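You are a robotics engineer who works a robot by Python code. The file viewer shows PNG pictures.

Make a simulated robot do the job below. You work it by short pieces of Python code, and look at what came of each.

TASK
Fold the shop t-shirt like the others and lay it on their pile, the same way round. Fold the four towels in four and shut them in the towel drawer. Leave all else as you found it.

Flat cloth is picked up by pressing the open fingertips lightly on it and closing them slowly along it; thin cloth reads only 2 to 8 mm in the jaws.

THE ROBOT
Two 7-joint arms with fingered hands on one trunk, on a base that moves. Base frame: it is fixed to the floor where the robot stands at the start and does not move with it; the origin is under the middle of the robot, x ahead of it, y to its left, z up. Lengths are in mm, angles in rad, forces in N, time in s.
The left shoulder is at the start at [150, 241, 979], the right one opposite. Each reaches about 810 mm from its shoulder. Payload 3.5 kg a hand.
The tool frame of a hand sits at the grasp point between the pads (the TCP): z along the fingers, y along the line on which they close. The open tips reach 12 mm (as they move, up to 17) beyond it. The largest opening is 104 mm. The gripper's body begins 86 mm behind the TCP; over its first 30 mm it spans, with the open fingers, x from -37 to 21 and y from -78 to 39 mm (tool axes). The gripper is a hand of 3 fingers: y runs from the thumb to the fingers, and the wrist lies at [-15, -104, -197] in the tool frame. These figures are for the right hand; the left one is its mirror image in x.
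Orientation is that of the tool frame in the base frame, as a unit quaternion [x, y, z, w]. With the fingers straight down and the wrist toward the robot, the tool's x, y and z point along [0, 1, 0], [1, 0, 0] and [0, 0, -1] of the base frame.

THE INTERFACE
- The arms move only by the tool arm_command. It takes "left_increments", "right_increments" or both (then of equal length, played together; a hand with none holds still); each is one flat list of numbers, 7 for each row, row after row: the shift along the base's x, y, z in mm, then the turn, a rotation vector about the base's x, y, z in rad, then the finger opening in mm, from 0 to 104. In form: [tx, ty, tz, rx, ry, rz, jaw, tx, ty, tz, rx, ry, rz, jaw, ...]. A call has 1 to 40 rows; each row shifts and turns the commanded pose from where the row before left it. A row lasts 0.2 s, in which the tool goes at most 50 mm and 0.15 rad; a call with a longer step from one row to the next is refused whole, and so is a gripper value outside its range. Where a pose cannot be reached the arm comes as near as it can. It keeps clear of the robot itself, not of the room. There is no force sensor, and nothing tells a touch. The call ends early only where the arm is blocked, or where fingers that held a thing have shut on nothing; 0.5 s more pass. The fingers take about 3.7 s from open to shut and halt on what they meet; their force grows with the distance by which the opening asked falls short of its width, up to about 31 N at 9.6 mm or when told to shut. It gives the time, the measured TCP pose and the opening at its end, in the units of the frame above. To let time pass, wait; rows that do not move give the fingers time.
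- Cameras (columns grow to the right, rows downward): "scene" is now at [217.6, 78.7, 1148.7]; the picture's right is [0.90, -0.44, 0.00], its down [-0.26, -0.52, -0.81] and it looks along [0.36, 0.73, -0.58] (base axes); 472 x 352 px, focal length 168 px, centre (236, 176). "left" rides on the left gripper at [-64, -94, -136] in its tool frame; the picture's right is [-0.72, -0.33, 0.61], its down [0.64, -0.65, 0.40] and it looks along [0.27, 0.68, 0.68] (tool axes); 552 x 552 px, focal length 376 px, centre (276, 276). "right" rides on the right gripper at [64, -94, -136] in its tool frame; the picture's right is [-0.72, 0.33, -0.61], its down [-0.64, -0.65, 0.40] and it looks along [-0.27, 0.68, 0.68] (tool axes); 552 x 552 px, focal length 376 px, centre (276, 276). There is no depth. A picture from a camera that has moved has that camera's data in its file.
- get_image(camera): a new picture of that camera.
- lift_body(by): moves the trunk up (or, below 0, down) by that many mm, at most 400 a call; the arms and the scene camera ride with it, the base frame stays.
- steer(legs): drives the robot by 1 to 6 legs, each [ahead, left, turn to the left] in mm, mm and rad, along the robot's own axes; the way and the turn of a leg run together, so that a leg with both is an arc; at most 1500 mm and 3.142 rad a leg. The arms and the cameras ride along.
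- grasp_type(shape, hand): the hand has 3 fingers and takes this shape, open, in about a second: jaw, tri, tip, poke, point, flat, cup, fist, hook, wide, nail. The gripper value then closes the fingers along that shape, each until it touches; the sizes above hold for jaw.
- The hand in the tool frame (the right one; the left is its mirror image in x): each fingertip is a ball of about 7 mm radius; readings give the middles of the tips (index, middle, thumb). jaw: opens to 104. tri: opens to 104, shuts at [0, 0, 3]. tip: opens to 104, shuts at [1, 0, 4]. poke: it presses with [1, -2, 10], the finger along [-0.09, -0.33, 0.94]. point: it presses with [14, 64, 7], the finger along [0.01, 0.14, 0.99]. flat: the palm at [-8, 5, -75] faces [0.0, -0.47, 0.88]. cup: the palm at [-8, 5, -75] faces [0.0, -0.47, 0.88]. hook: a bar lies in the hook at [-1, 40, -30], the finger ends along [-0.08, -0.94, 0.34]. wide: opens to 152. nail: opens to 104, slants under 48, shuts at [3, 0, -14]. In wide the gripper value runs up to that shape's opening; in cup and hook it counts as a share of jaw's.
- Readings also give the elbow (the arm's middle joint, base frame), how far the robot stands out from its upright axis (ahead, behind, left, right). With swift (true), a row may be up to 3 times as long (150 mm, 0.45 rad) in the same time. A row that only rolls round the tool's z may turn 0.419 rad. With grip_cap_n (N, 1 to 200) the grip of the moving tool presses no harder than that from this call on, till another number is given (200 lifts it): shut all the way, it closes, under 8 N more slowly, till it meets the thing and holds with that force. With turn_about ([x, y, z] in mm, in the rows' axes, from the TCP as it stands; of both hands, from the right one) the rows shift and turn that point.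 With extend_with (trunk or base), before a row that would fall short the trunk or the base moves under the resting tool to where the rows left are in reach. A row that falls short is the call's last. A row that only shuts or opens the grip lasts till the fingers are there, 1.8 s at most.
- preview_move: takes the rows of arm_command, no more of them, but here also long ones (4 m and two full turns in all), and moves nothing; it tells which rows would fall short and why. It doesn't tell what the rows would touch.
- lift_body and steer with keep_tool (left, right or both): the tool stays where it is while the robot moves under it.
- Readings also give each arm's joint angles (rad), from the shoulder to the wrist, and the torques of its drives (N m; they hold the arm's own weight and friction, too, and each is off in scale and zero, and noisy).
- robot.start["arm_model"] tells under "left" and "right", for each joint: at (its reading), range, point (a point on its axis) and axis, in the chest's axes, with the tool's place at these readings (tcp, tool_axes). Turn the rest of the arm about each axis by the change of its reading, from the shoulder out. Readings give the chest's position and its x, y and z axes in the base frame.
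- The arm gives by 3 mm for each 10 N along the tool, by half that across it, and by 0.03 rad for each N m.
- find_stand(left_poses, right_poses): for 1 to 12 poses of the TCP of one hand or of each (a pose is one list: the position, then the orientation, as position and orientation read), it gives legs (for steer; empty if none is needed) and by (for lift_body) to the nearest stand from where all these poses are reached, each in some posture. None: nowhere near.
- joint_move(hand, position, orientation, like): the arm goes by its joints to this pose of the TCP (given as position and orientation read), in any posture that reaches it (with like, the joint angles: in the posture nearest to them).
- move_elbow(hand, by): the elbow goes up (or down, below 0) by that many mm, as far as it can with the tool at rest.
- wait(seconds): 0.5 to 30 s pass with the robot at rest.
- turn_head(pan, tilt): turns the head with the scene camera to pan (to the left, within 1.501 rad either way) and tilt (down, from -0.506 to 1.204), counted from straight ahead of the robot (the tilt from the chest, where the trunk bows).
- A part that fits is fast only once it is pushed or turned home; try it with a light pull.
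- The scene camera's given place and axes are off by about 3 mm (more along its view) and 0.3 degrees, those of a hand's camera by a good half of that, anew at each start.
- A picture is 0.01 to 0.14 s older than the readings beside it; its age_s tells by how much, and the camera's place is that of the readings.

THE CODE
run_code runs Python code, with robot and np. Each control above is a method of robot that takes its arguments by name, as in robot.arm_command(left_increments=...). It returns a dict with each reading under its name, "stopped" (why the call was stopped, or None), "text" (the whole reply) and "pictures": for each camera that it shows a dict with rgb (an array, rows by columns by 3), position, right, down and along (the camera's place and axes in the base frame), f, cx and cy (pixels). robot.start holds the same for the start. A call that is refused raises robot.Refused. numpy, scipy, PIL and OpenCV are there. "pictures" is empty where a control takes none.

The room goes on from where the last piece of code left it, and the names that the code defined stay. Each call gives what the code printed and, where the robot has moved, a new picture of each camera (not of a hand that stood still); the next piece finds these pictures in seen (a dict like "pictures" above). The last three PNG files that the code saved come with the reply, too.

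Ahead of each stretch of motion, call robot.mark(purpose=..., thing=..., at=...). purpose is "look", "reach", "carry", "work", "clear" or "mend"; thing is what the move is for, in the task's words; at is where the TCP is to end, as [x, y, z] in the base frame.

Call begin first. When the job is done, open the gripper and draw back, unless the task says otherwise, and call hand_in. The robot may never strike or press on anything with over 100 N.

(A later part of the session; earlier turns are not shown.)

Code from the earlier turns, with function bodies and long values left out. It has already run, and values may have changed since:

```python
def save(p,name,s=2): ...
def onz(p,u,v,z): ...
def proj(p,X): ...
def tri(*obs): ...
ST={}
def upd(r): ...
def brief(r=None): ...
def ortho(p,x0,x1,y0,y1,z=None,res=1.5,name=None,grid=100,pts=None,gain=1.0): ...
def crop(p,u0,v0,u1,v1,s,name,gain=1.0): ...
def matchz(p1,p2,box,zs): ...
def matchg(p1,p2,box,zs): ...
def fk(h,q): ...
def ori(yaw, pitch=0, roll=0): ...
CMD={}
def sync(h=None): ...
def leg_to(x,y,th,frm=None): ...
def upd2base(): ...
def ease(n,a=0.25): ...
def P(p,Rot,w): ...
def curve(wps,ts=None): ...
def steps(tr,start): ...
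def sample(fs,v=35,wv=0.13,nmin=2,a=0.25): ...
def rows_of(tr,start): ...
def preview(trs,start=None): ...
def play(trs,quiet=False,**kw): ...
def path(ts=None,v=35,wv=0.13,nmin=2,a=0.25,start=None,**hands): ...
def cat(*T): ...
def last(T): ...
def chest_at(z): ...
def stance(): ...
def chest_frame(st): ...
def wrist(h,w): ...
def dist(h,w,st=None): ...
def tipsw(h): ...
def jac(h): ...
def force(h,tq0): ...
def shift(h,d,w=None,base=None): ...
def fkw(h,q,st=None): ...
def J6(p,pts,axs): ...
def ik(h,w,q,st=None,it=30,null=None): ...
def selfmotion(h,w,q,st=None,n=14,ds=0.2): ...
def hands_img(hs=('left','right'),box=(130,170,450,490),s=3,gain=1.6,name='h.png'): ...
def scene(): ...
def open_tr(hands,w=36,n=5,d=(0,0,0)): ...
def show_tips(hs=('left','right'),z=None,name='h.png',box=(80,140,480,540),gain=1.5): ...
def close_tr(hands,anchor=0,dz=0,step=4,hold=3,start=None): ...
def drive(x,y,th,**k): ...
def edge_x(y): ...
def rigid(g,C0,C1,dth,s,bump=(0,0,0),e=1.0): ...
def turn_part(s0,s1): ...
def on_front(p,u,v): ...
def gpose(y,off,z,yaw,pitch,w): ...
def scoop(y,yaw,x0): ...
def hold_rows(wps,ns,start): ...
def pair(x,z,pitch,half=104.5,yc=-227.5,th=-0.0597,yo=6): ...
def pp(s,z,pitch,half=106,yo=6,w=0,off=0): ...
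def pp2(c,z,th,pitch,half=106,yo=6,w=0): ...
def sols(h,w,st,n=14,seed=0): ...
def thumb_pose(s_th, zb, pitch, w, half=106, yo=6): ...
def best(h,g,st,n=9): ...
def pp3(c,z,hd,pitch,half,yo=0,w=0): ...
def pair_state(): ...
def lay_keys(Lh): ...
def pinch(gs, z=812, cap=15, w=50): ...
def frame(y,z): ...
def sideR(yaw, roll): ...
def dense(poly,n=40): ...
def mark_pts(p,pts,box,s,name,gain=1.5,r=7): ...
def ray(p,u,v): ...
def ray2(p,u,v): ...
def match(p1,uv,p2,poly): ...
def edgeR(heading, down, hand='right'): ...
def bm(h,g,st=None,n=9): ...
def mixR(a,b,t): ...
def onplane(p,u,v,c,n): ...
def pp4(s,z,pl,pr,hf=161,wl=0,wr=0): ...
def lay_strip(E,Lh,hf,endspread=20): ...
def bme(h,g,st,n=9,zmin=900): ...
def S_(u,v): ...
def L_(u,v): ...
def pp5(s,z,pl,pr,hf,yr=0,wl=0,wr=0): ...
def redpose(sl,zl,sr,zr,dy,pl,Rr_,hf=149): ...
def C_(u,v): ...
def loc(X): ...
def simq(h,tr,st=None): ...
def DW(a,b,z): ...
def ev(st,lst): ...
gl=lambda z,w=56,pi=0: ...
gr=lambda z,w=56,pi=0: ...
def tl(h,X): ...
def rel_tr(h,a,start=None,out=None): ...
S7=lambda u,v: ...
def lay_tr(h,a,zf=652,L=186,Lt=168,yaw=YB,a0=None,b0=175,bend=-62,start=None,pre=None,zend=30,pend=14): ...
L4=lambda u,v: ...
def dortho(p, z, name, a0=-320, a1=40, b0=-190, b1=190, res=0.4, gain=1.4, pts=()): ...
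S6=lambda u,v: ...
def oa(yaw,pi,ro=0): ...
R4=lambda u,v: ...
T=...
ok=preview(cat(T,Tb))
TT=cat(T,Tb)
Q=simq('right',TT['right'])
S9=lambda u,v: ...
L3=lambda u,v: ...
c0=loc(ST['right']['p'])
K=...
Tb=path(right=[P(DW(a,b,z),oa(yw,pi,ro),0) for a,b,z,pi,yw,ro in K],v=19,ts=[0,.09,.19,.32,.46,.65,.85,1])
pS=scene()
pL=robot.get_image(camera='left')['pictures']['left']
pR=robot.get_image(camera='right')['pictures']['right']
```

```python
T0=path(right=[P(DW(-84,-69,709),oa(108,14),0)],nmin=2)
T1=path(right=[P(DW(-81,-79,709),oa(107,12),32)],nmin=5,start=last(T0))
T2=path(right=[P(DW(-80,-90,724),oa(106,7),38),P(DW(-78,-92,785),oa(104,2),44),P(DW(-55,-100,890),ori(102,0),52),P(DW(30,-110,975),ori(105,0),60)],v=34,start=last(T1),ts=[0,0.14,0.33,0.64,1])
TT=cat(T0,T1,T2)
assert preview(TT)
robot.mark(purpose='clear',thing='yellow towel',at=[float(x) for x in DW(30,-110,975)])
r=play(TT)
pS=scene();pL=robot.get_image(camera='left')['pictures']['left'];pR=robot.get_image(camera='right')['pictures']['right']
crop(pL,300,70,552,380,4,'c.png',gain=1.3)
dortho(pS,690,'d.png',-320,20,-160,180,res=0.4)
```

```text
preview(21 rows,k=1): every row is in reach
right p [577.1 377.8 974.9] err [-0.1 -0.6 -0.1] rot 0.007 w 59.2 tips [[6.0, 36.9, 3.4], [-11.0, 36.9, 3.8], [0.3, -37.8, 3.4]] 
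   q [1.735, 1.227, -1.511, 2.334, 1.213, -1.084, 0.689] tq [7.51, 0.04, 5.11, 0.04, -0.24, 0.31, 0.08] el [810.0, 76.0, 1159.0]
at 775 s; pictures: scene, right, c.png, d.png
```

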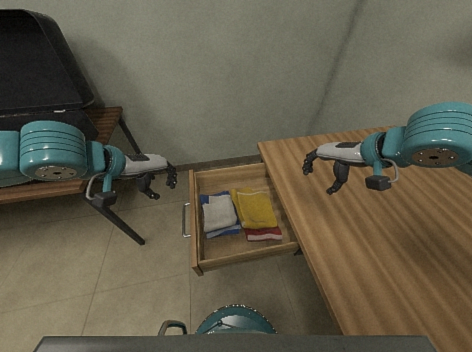

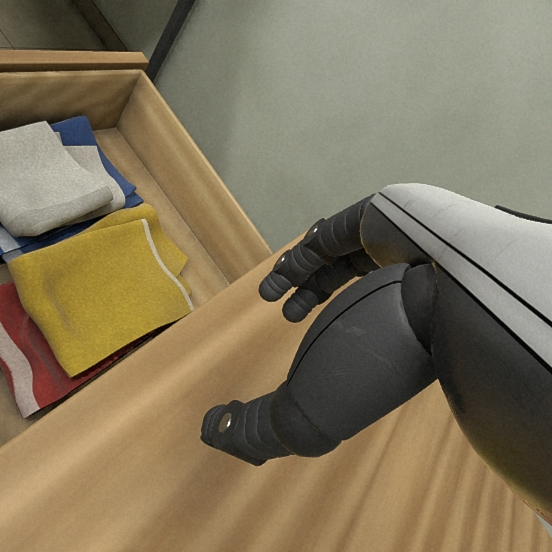

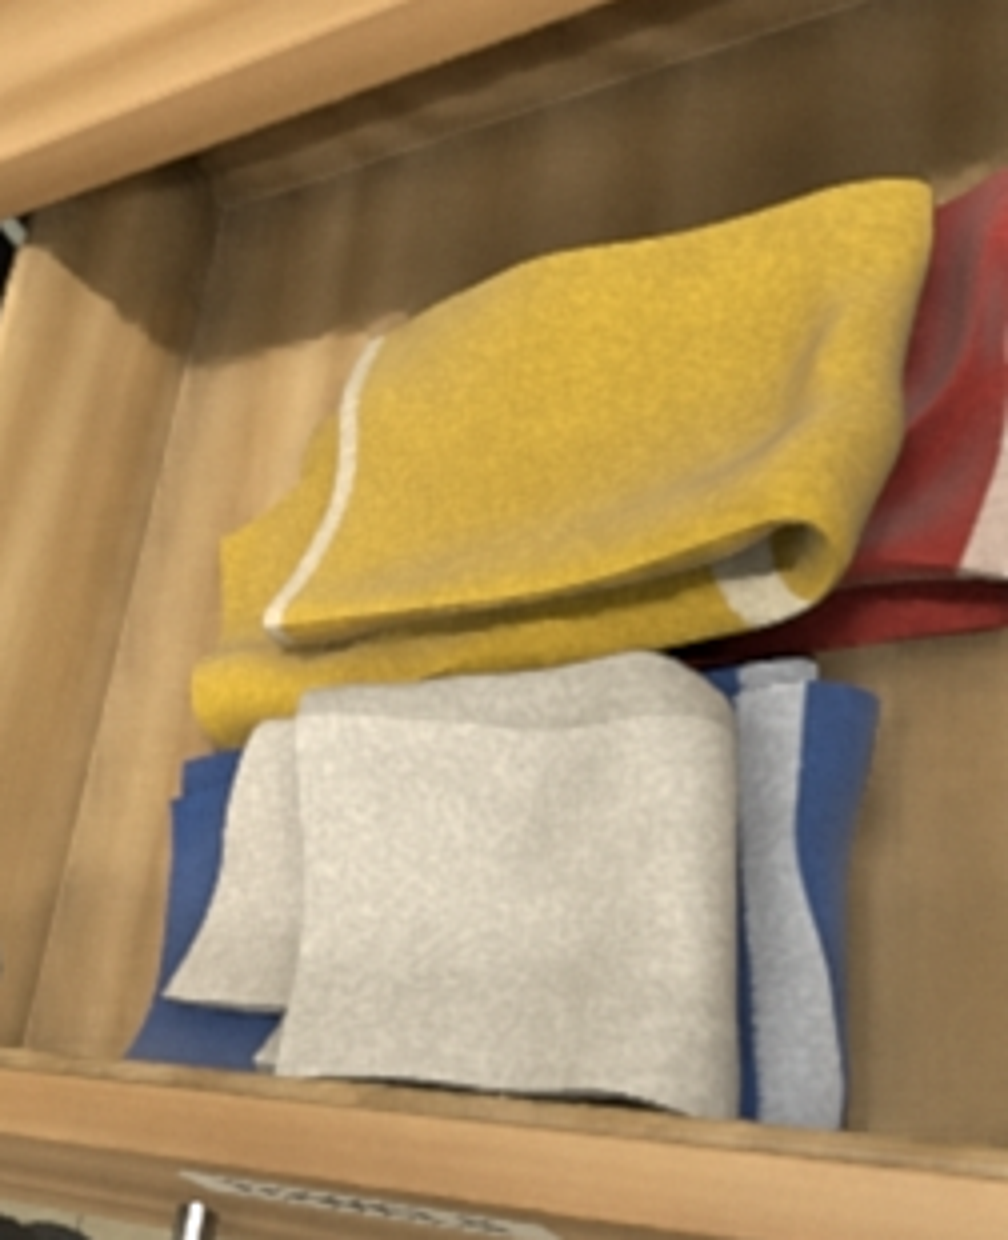

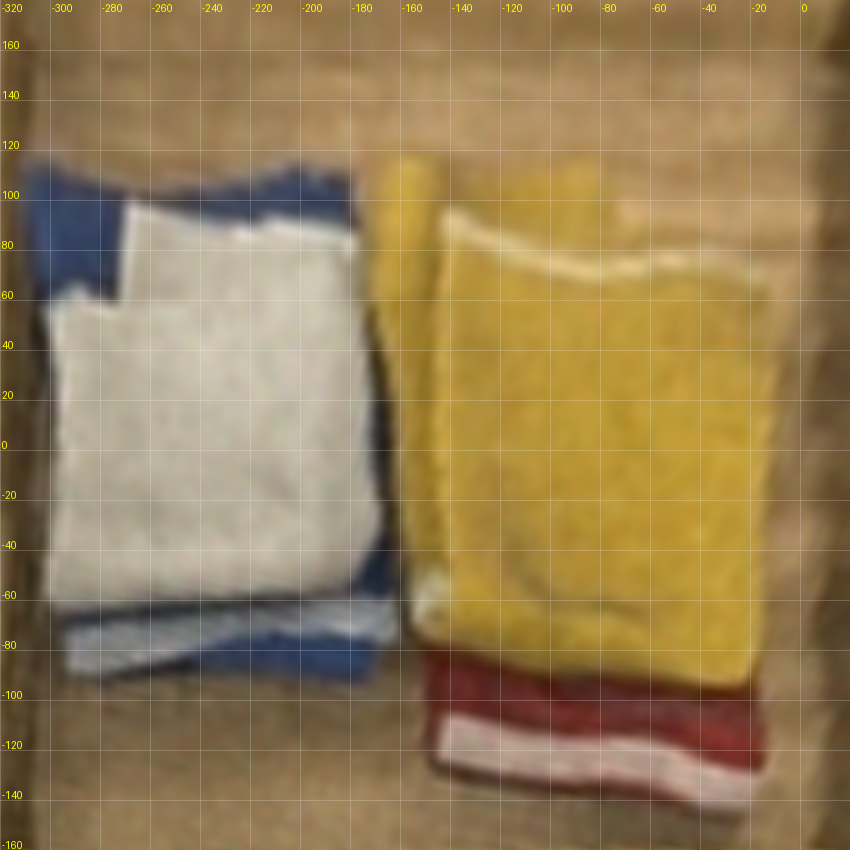

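```python
crop(pR,0,100,210,420,4,'b.png',gain=1.7)
crop(pS,195,180,290,250,12,'a.png',gain=1.5)
L4=lambda u,v:(300+u/4,70+v/4)
for n,a,b in(('Y top fold corner',L4(270,630),(143,219)),('Y top open corner',L4(380,338),(191,309)),('Y low inner corner',L4(221,538),(187,258)),('Y fold open end',L4(925,185),(70,376)),('W top open',L4(278,1075),(45,122)),('W low inner',L4(165,996),(97,146)),('W top fold',L4(300,695),(112,195)),('W 2nd',L4(254,1060),(59,133))):
    X,e=tri((pL,*a),(pR,*b));print(n,loc(X),e)
```

```text
Y top fold corner [-145.    84.8  696.1] [array([0.2, 0. ]), array([ 0.2, -0.1])]
Y top open corner [-11.1  76.8 675.5] [array([0.4, 0.1]), array([ 0.4, -0.3])]
Y low inner corner [-77.8 136.  659.6] [array([0.9, 0.2]), array([ 0.8, -0.5])]
Y fold open end [-23.9 -95.4 696.7] [array([ 2.1, -0. ]), array([ 2.1, -1.1])]
W top open [-298.6   46.4  705.2] [array([1. , 0.3]), array([ 0.9, -0.3])]
W low inner [-270.   105.4  680.8] [array([-0.1, -0. ]), array([-0.1,  0. ])]
W top fold [-181.6   57.2  713.5] [array([1.4, 0.4]), array([ 1.3, -0.6])]
W 2nd [-291.2   62.7  690.8] [array([0.8, 0.3]), array([ 0.8, -0.3])]
at 775 s; pictures: b.png, a.png
```

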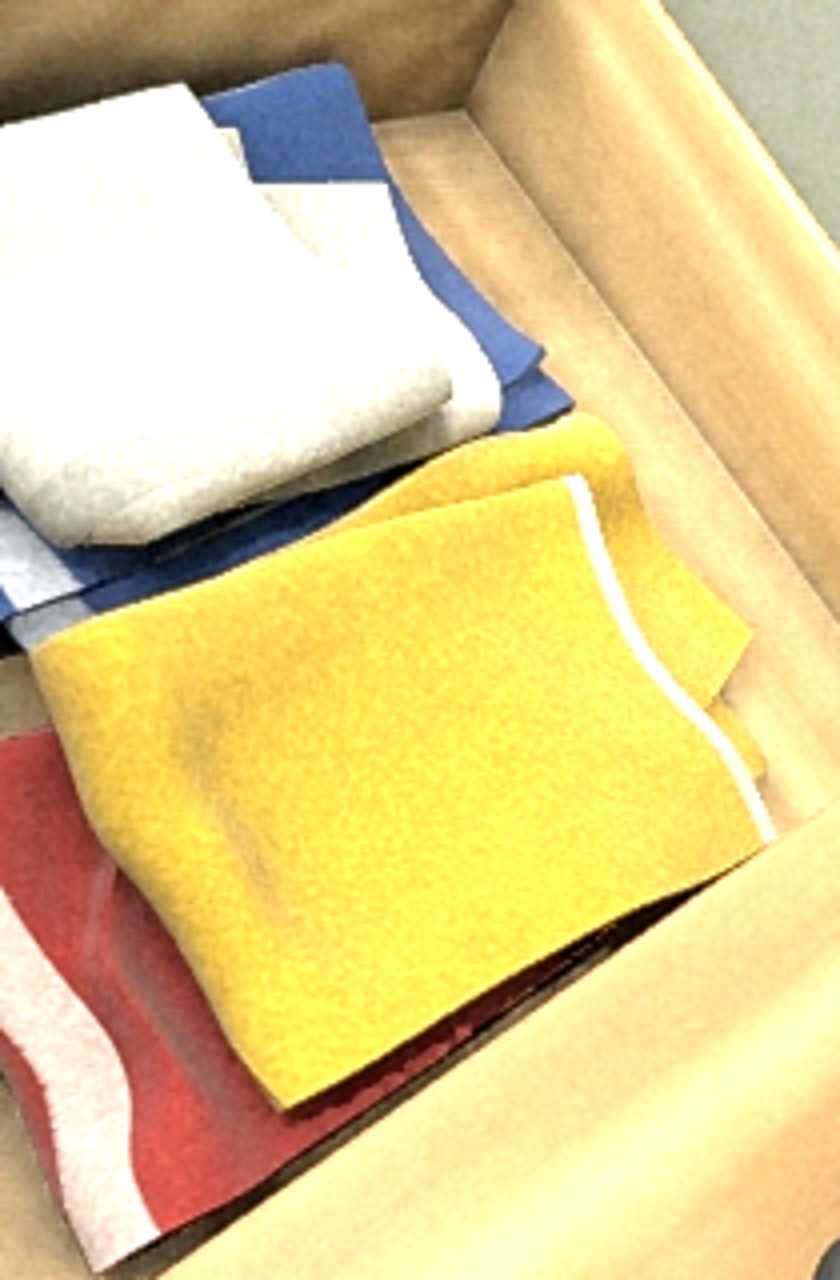

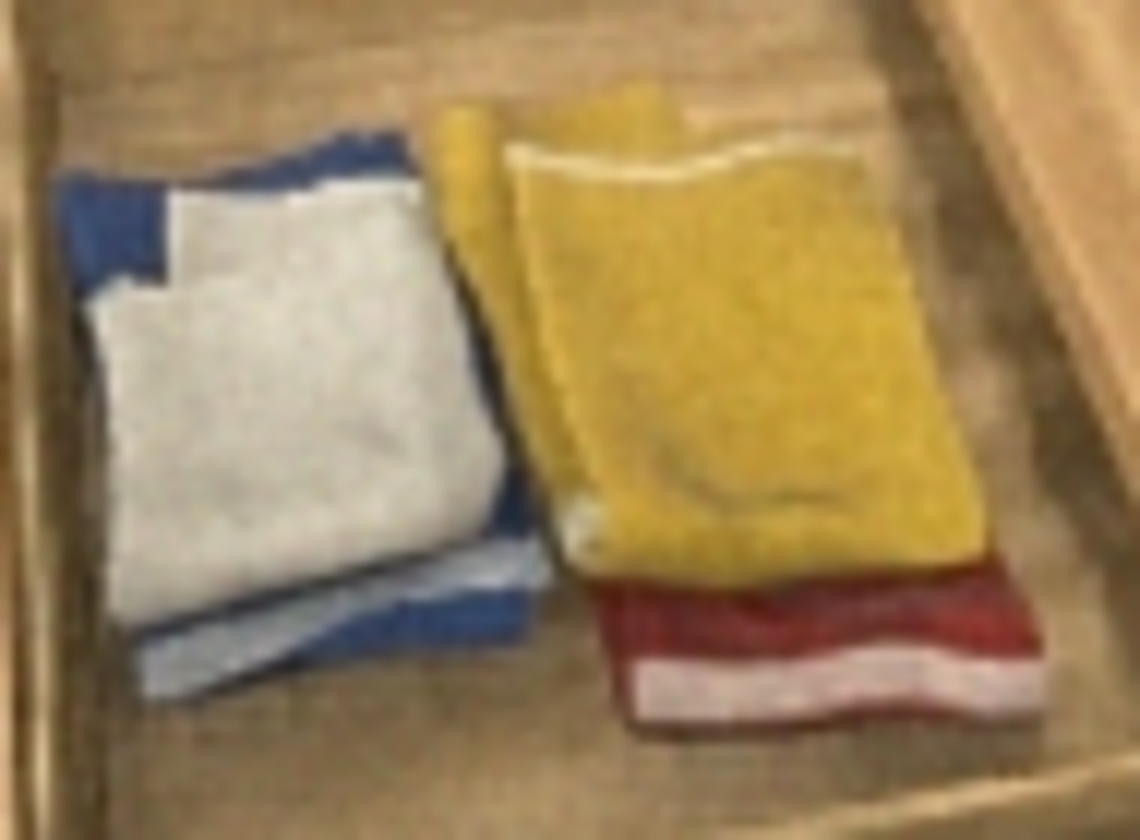

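```python
def curve_tri(pa,A,pb,B):
    B=np.array(B,float);t=np.linspace(0,len(B)-1,300);Bi=np.c_[np.interp(t,range(len(B)),B[:,0]),np.interp(t,range(len(B)),B[:,1])]
    for a in A:
        best_=min(((np.linalg.norm(np.r_[e[0],e[1]]),X) for X,e in (tri((pa,*a),(pb,*b)) for b in Bi)),key=lambda x:x[0])
        print(loc(best_[1]),round(best_[0],1))
R4=lambda u,v:(u/4,100+v/4)
curve_tri(pR,[R4(*x) for x in((575,480),(600,560),(630,635),(680,690),(730,750),(770,838))],pL,[L4(*x) for x in((268,632),(310,575),(340,505),(348,440),(357,385),(378,340))])
print('lower yellow edge')
curve_tri(pR,[R4(*x) for x in((590,412),(628,450),(640,520),(680,570),(750,632))],pL,[L4(*x) for x in((215,745),(195,700),(200,662),(223,650),(221,540))])
print('white top hem')
curve_tri(pR,[R4(*x) for x in((183,85),(235,160),(280,225),(360,285),(430,340),(452,390))],pL,[L4(*x) for x in((278,1075),(292,980),(302,880),(298,790),(296,720),(303,692))])
print('white lower hem')
curve_tri(pR,[R4(*x) for x in((387,183),(402,235),(430,290),(480,340),(500,390))],pL,[L4(*x) for x in((165,996),(205,920),(222,860),(228,800),(245,740),(262,720))])
```

```text
[-143.3   84.3  696.2] 0.0
[-118.5   81.5  685. ] 0.0
[-91.3  74.3 685. ] 0.6
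[-77.2 122.3 619.8] 0.0
[-52.9 165.6 561.7] 0.0
[-12.5 184.3 519.6] 0.0
lower yellow edge
[-166.8  112.6  687.8] 0.0
[-139.6   94.3  715.5] 0.0
[-141.6  146.6  630.4] 0.0
[-122.6  166.1  606.9] 0.0
[-78.9 142.1 650.5] 0.0
white top hem
[-298.7   46.6  706.1] 0.7
[-285.    58.7  685.3] 0.0
[-267.    65.6  673.7] 0.0
[-222.7   55.2  705.4] 0.0
[-194.4   57.   715.6] 0.0
[-187.9   69.7  691. ] 0.0
white lower hem
[-270.1  105.1  681.3] 0.0
[-247.1   93.4  686.5] 0.0
[-237.3  106.   664.5] 0.4
[-203.4   93.2  687.3] 0.0
[-226.4  158.3  590.6] 0.0
at 775 s; pictures: none, as the robot has not moved
```

```python
Rg=ori(99,-12)
T=path(right=[P(DW(-75,-20,915),ori(102,-3),52),P(DW(-118,60,790),ori(100,-9),42),P(DW(-123,77,712),Rg,40)],v=34,ts=[0,0.36,0.72,1])
Td=path(right=[P(DW(-123,77,692),Rg,40)],v=7,start=last(T))
Tp=path(right=[P(DW(-125,70,712),ori(100,-9),0),P(DW(-141,104,700),ori(101,-4),0)],v=10,start=last(Td))
ok=preview(cat(T,Td,Tp))
if ok:
    robot.mark(purpose='mend',thing='yellow towel: square up its upper half',at=[float(x) for x in DW(-123,77,692)])
    r=play(cat(T,Td))
    pS=scene();pL=robot.get_image(camera='left')['pictures']['left'];pR=robot.get_image(camera='right')['pictures']['right']
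    crop(pL,300,130,470,300,6,'c.png',gain=1.4)
```

```text
preview(35 rows,k=1): every row is in reach
right p [435.8 573.9 692. ] err [ 0.3 -0.3  0. ] rot 0.003 w 40.8 tips [[6.1, 27.6, 3.5], [-10.8, 27.2, 4.2], [0.4, -29.3, 3.3]] 
   q [1.281, 0.061, -1.663, 0.785, 1.08, -0.775, 0.524] tq [13.08, -1.3, 3.29, 1.13, -0.19, 0.43, 0.12] el [569.0, 284.0, 1021.0]
at 780 s; pictures: scene, right, c.png
```

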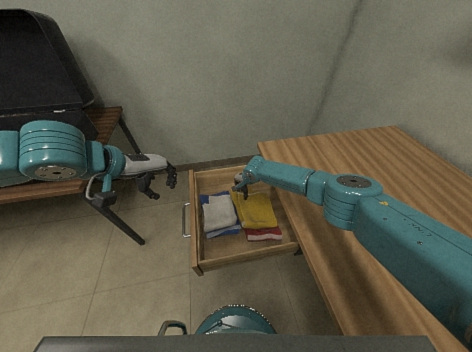

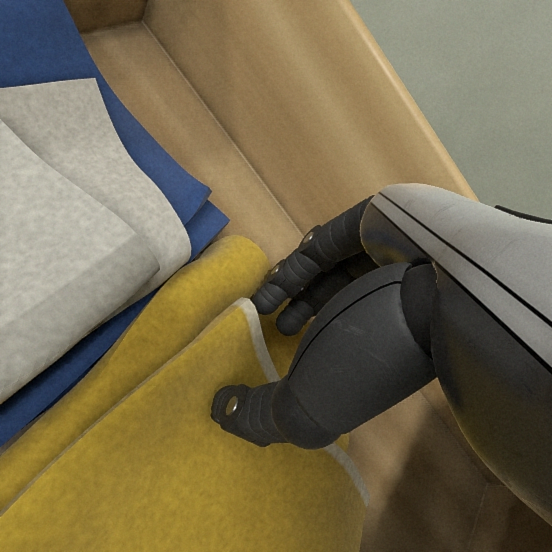

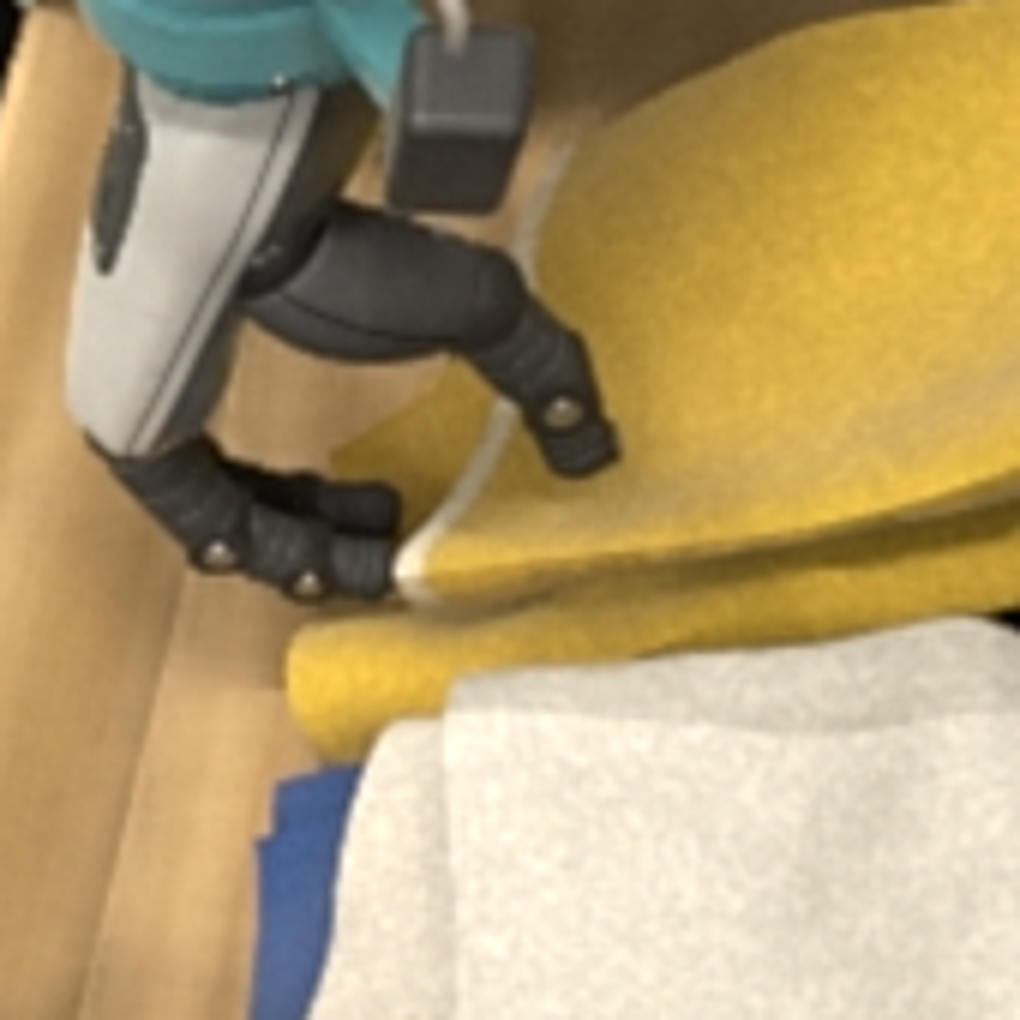

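```python
curve_tri(pR,[(246,299),(253,325),(262,352),(272,378)],pL,[(300+u/6,130+v/6) for u,v in((400,575),(440,525),(480,470),(505,410))])
T=path(right=[P(DW(-123,77,689.5),Rg,40)],nmin=1)
T=cat(T,close_tr(('right',),anchor=-1,dz=-1.5,start=last(T)))
r=play(T,grip_cap_n=12)
pS=scene();pL=robot.get_image(camera='left')['pictures']['left'];pR=robot.get_image(camera='right')['pictures']['right']
crop(pL,300,130,470,300,6,'c.png',gain=1.4)
crop(pR,130,200,380,450,4,'b.png',gain=1.6)
print(loc(CMD['right']['p']))
```

```text
[-148.    78.3  707.9] 0.0
[-137.1   74.9  704.5] 0.0
[-124.7   72.4  700.1] 0.0
[-113.8   67.8  701.2] 0.0
right p [437.9 557.2 688.2] err [-0.3 -0.1  0.2] rot 0.005 w 5.7 tips [[3.8, 8.6, 3.9], [-11.5, 6.7, 3.4], [1.1, -7.7, 0.8]] 
   q [1.297, 0.129, -1.728, 0.929, 1.038, -0.771, 0.648] tq [12.65, -0.8, 3.39, 1.3, -0.05, 0.27, 0.04] el [590.0, 280.0, 1023.0]
[-119.3   60.3  688. ]
at 783 s; pictures: scene, right, c.png, b.png
```

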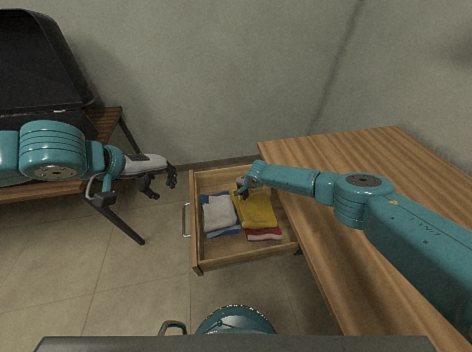

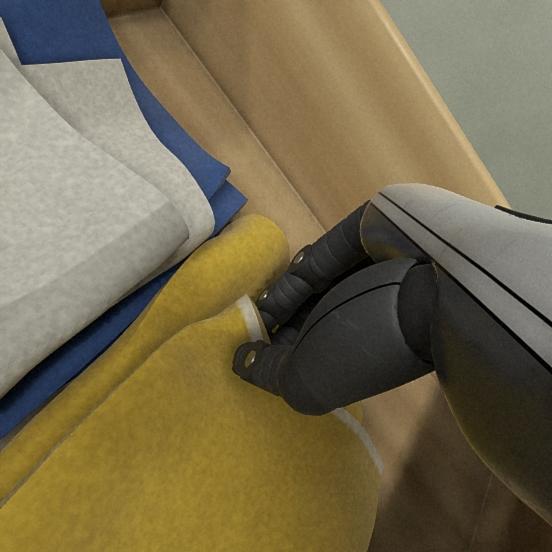

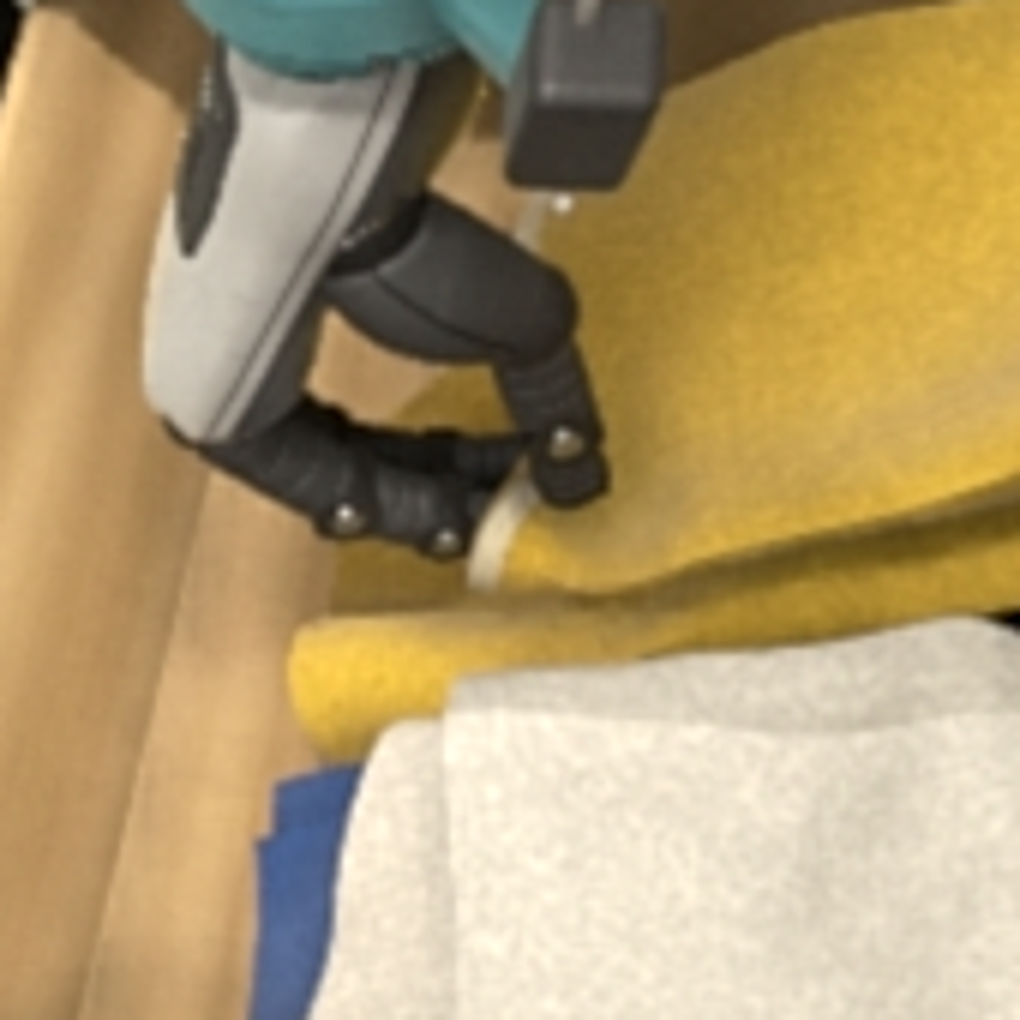

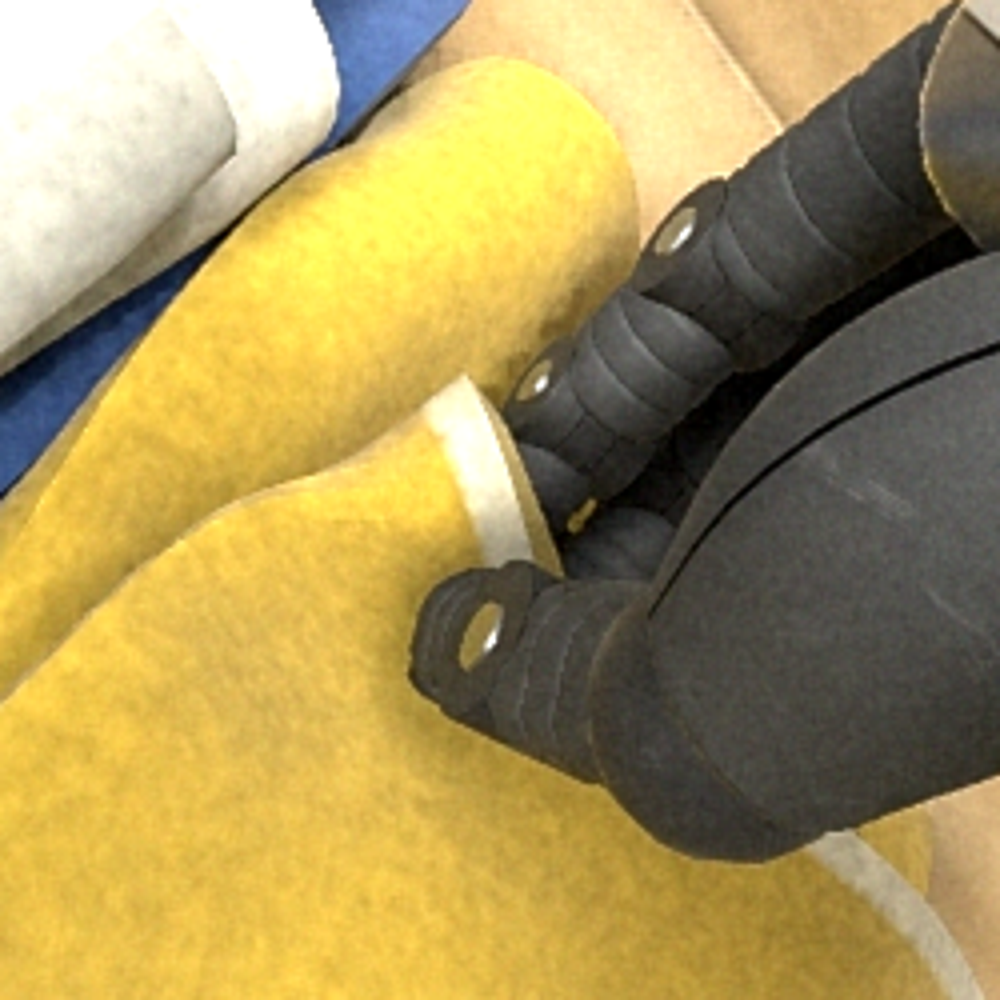

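```python
T=path(right=[P(DW(-123,66,712),ori(100,-10),0),P(DW(-134,86,712),ori(103,-7),0),P(DW(-140,97,698),ori(105,-5),0)],v=9)
assert preview(T)
r=play(T,grip_cap_n=12)
pS=scene();pL=robot.get_image(camera='left')['pictures']['left'];pR=robot.get_image(camera='right')['pictures']['right']
crop(pL,300,70,552,380,4,'c.png',gain=1.3)
dortho(pS,690,'d.png',-320,20,-160,180,res=0.4)
```

```text
preview(12 rows,k=1): every row is in reach
right p [419.3 595.5 698.5] err [-0.5  0.4  0.5] rot 0.003 w 5.5 tips [[6.3, 9.0, 3.9], [-11.5, 6.7, 3.4], [2.1, -7.0, 2.3]] 
   q [1.285, 0.045, -1.684, 0.771, 1.068, -0.635, 0.459] tq [13.07, -0.69, 3.15, 1.69, -0.19, 0.49, 0.13] el [565.0, 285.0, 1021.0]
at 786 s; pictures: scene, right, c.png, d.png
```

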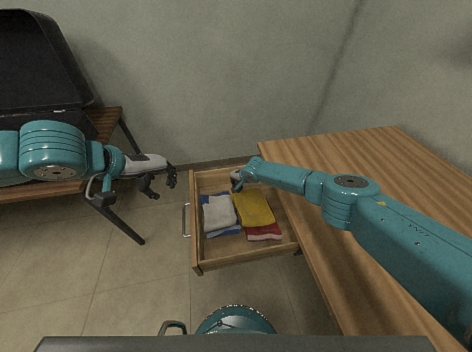

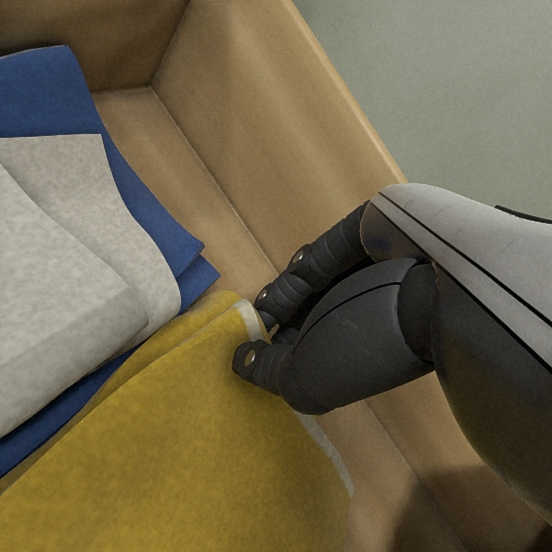

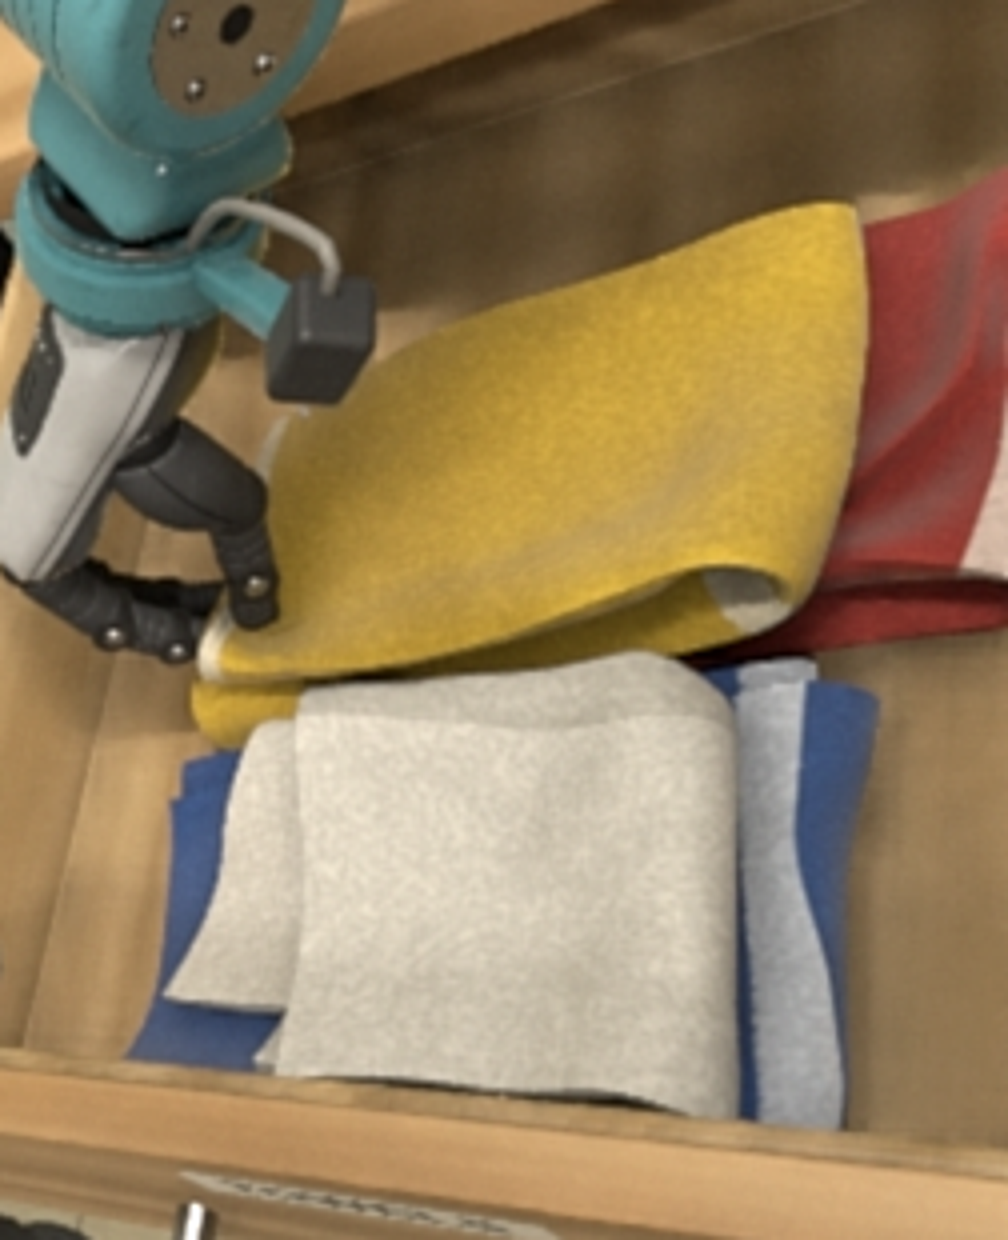

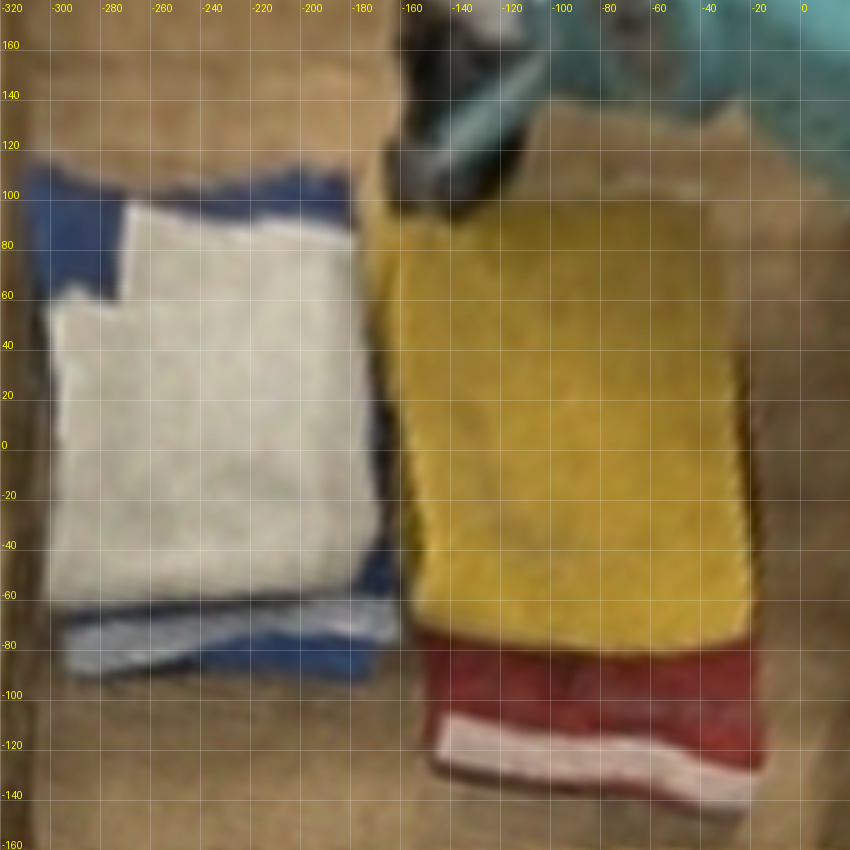

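```python
T1=path(right=[P(DW(-142,105,695),ori(105,-2),28)],nmin=5)
T2=path(right=[P(DW(-143,112,712),ori(105,4),32),P(DW(-132,100,780),ori(105,5),38),P(DW(-75,50,880),ori(108,2),48),P(DW(15,-5,925),ori(112,0),56)],v=34,start=last(T1),ts=[0,0.14,0.34,0.68,1])
TT=cat(T1,T2)
assert preview(TT)
robot.mark(purpose='clear',thing='yellow towel',at=[float(x) for x in DW(15,-5,925)])
r=play(TT)
pS=scene();pL=robot.get_image(camera='left')['pictures']['left'];pR=robot.get_image(camera='right')['pictures']['right']
crop(pL,300,70,552,380,4,'c.png',gain=1.3)
dortho(pS,690,'d.png',-320,20,-160,180,res=0.4)
```

```text
preview(20 rows,k=1): every row is in reach
right p [567.8 484.1 925. ] err [-0.6 -0.   0. ] rot 0.006 w 54.3 tips [[5.8, 35.1, 3.9], [-10.8, 33.5, 5.0], [0.3, -35.6, 3.7]] 
   q [1.681, 0.923, -1.614, 1.874, 1.264, -0.883, 0.417] tq [11.01, 0.37, 5.96, 0.46, -0.02, 0.42, 0.03] el [780.0, 162.0, 1144.0]
at 790 s; pictures: scene, right, c.png, d.png
```

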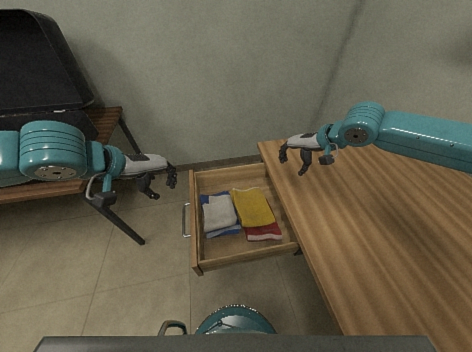

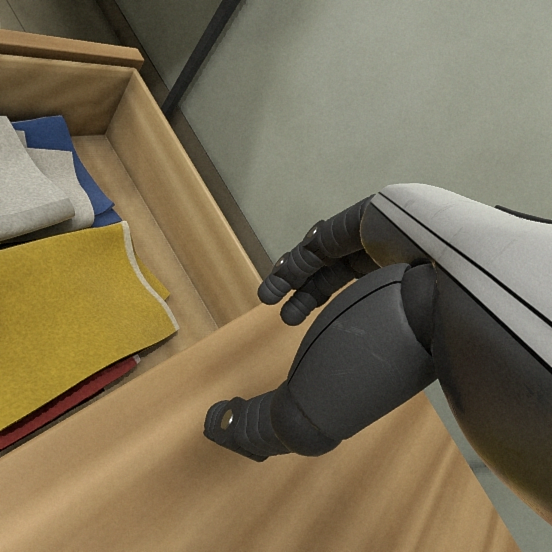

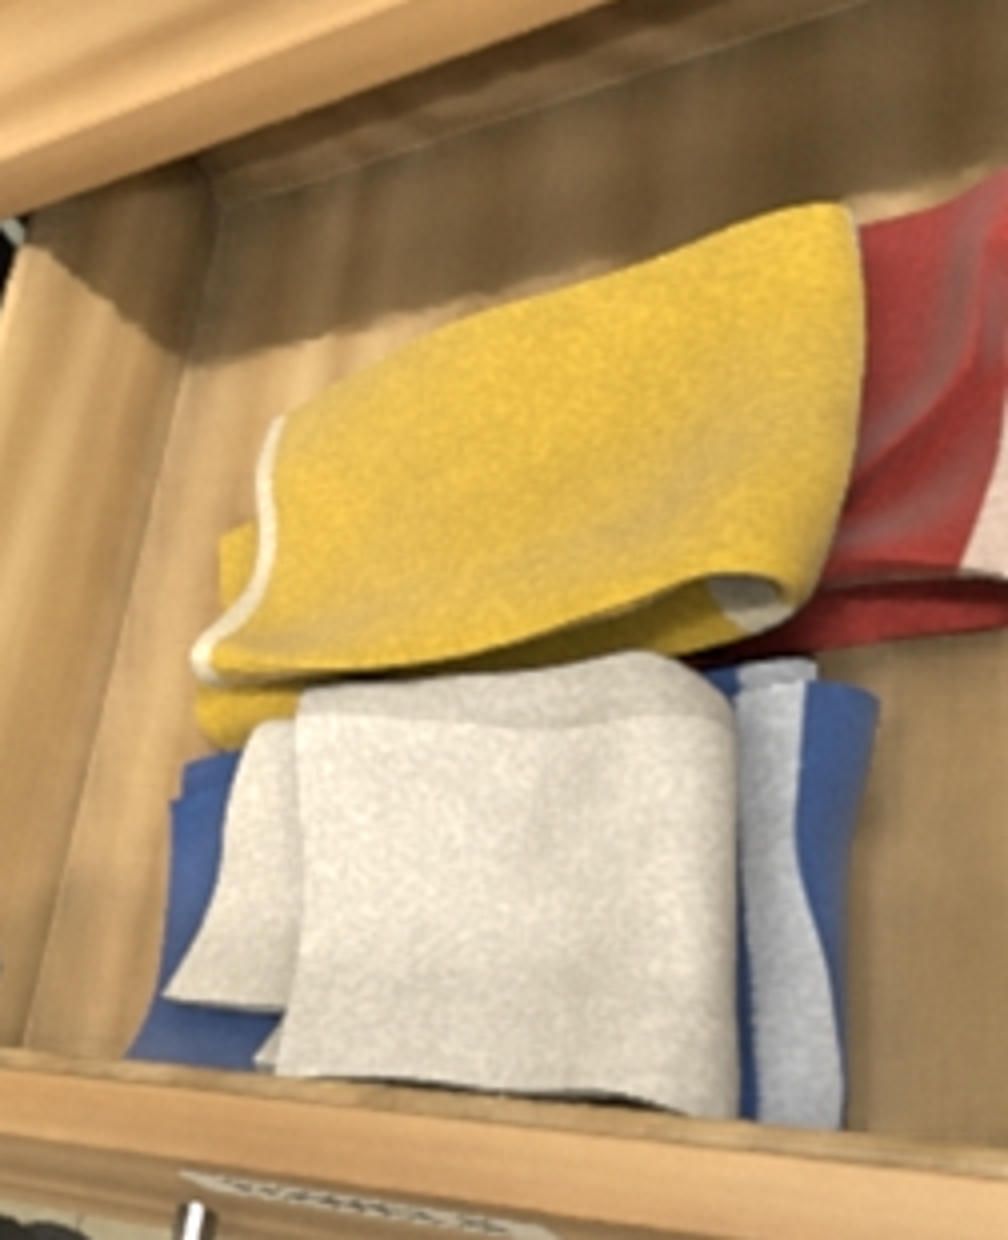

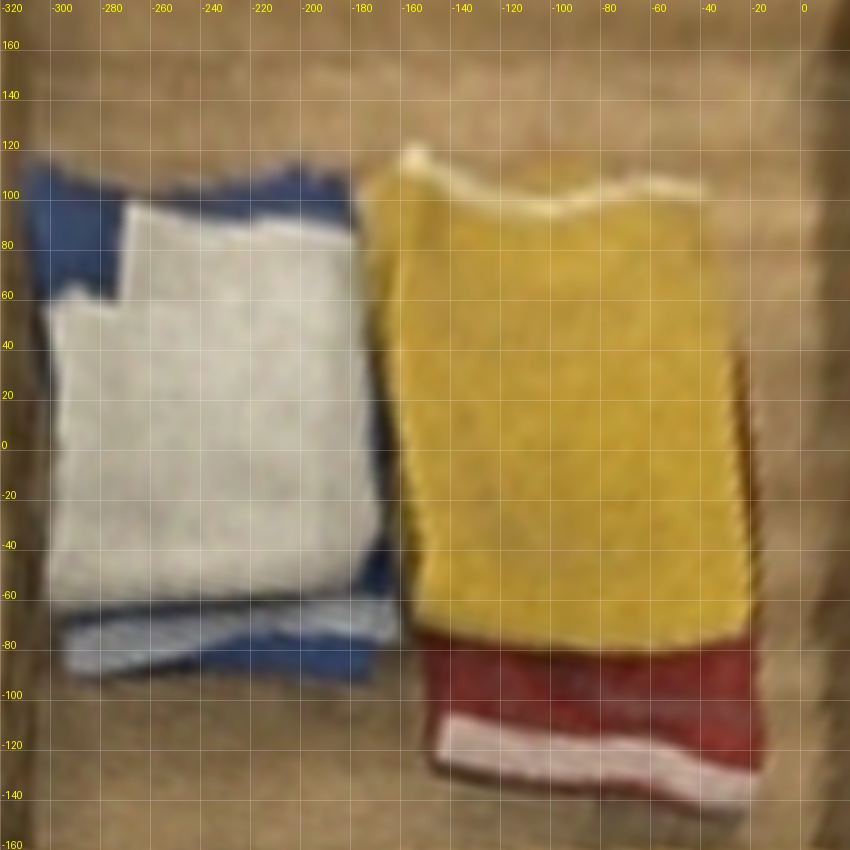

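```python
Rg=ori(84,-12)
T=path(left=[P(DW(-285,0,900),ori(60,-3),36),P(DW(-215,44,800),ori(80,-9),40),P(DW(-206,53,730),Rg,40)],v=34,ts=[0,0.38,0.74,1])
Td=path(left=[P(DW(-206,53,709),Rg,40)],v=7,start=last(T))
Tp=path(left=[P(DW(-204,42,725),ori(84,-9),0),P(DW(-195,68,715),ori(80,-4),0)],v=10,start=last(Td))
ok=preview(cat(T,Td,Tp))
if ok:
    robot.mark(purpose='mend',thing='white towel: square up its upper half',at=[float(x) for x in DW(-206,53,709)])
    r=play(cat(T,Td))
    pS=scene();pL=robot.get_image(camera='left')['pictures']['left'];pR=robot.get_image(camera='right')['pictures']['right']
    crop(pR,0,90,160,260,6,'c.png',gain=1.4)
    crop(pL,180,180,450,480,4,'b.png',gain=1.3)
```

```text
preview(28 rows,k=1): every row is in reach
left p [350.9 554.6 708.7] err [-0.4 -0.5 -0.3] rot 0.005 w 36.9 tips [[-5.3, 27.4, 3.5], [10.5, 26.2, 4.7], [0.9, -27.0, 2.7]] 
   q [1.386, 0.18, -1.848, 1.197, 0.864, -1.052, 1.491] tq [13.84, -1.17, 4.23, 0.72, -0.47, 0.03, 0.21] el [90.0, 417.0, 1045.0]
at 794 s; pictures: scene, left, c.png, b.png
```

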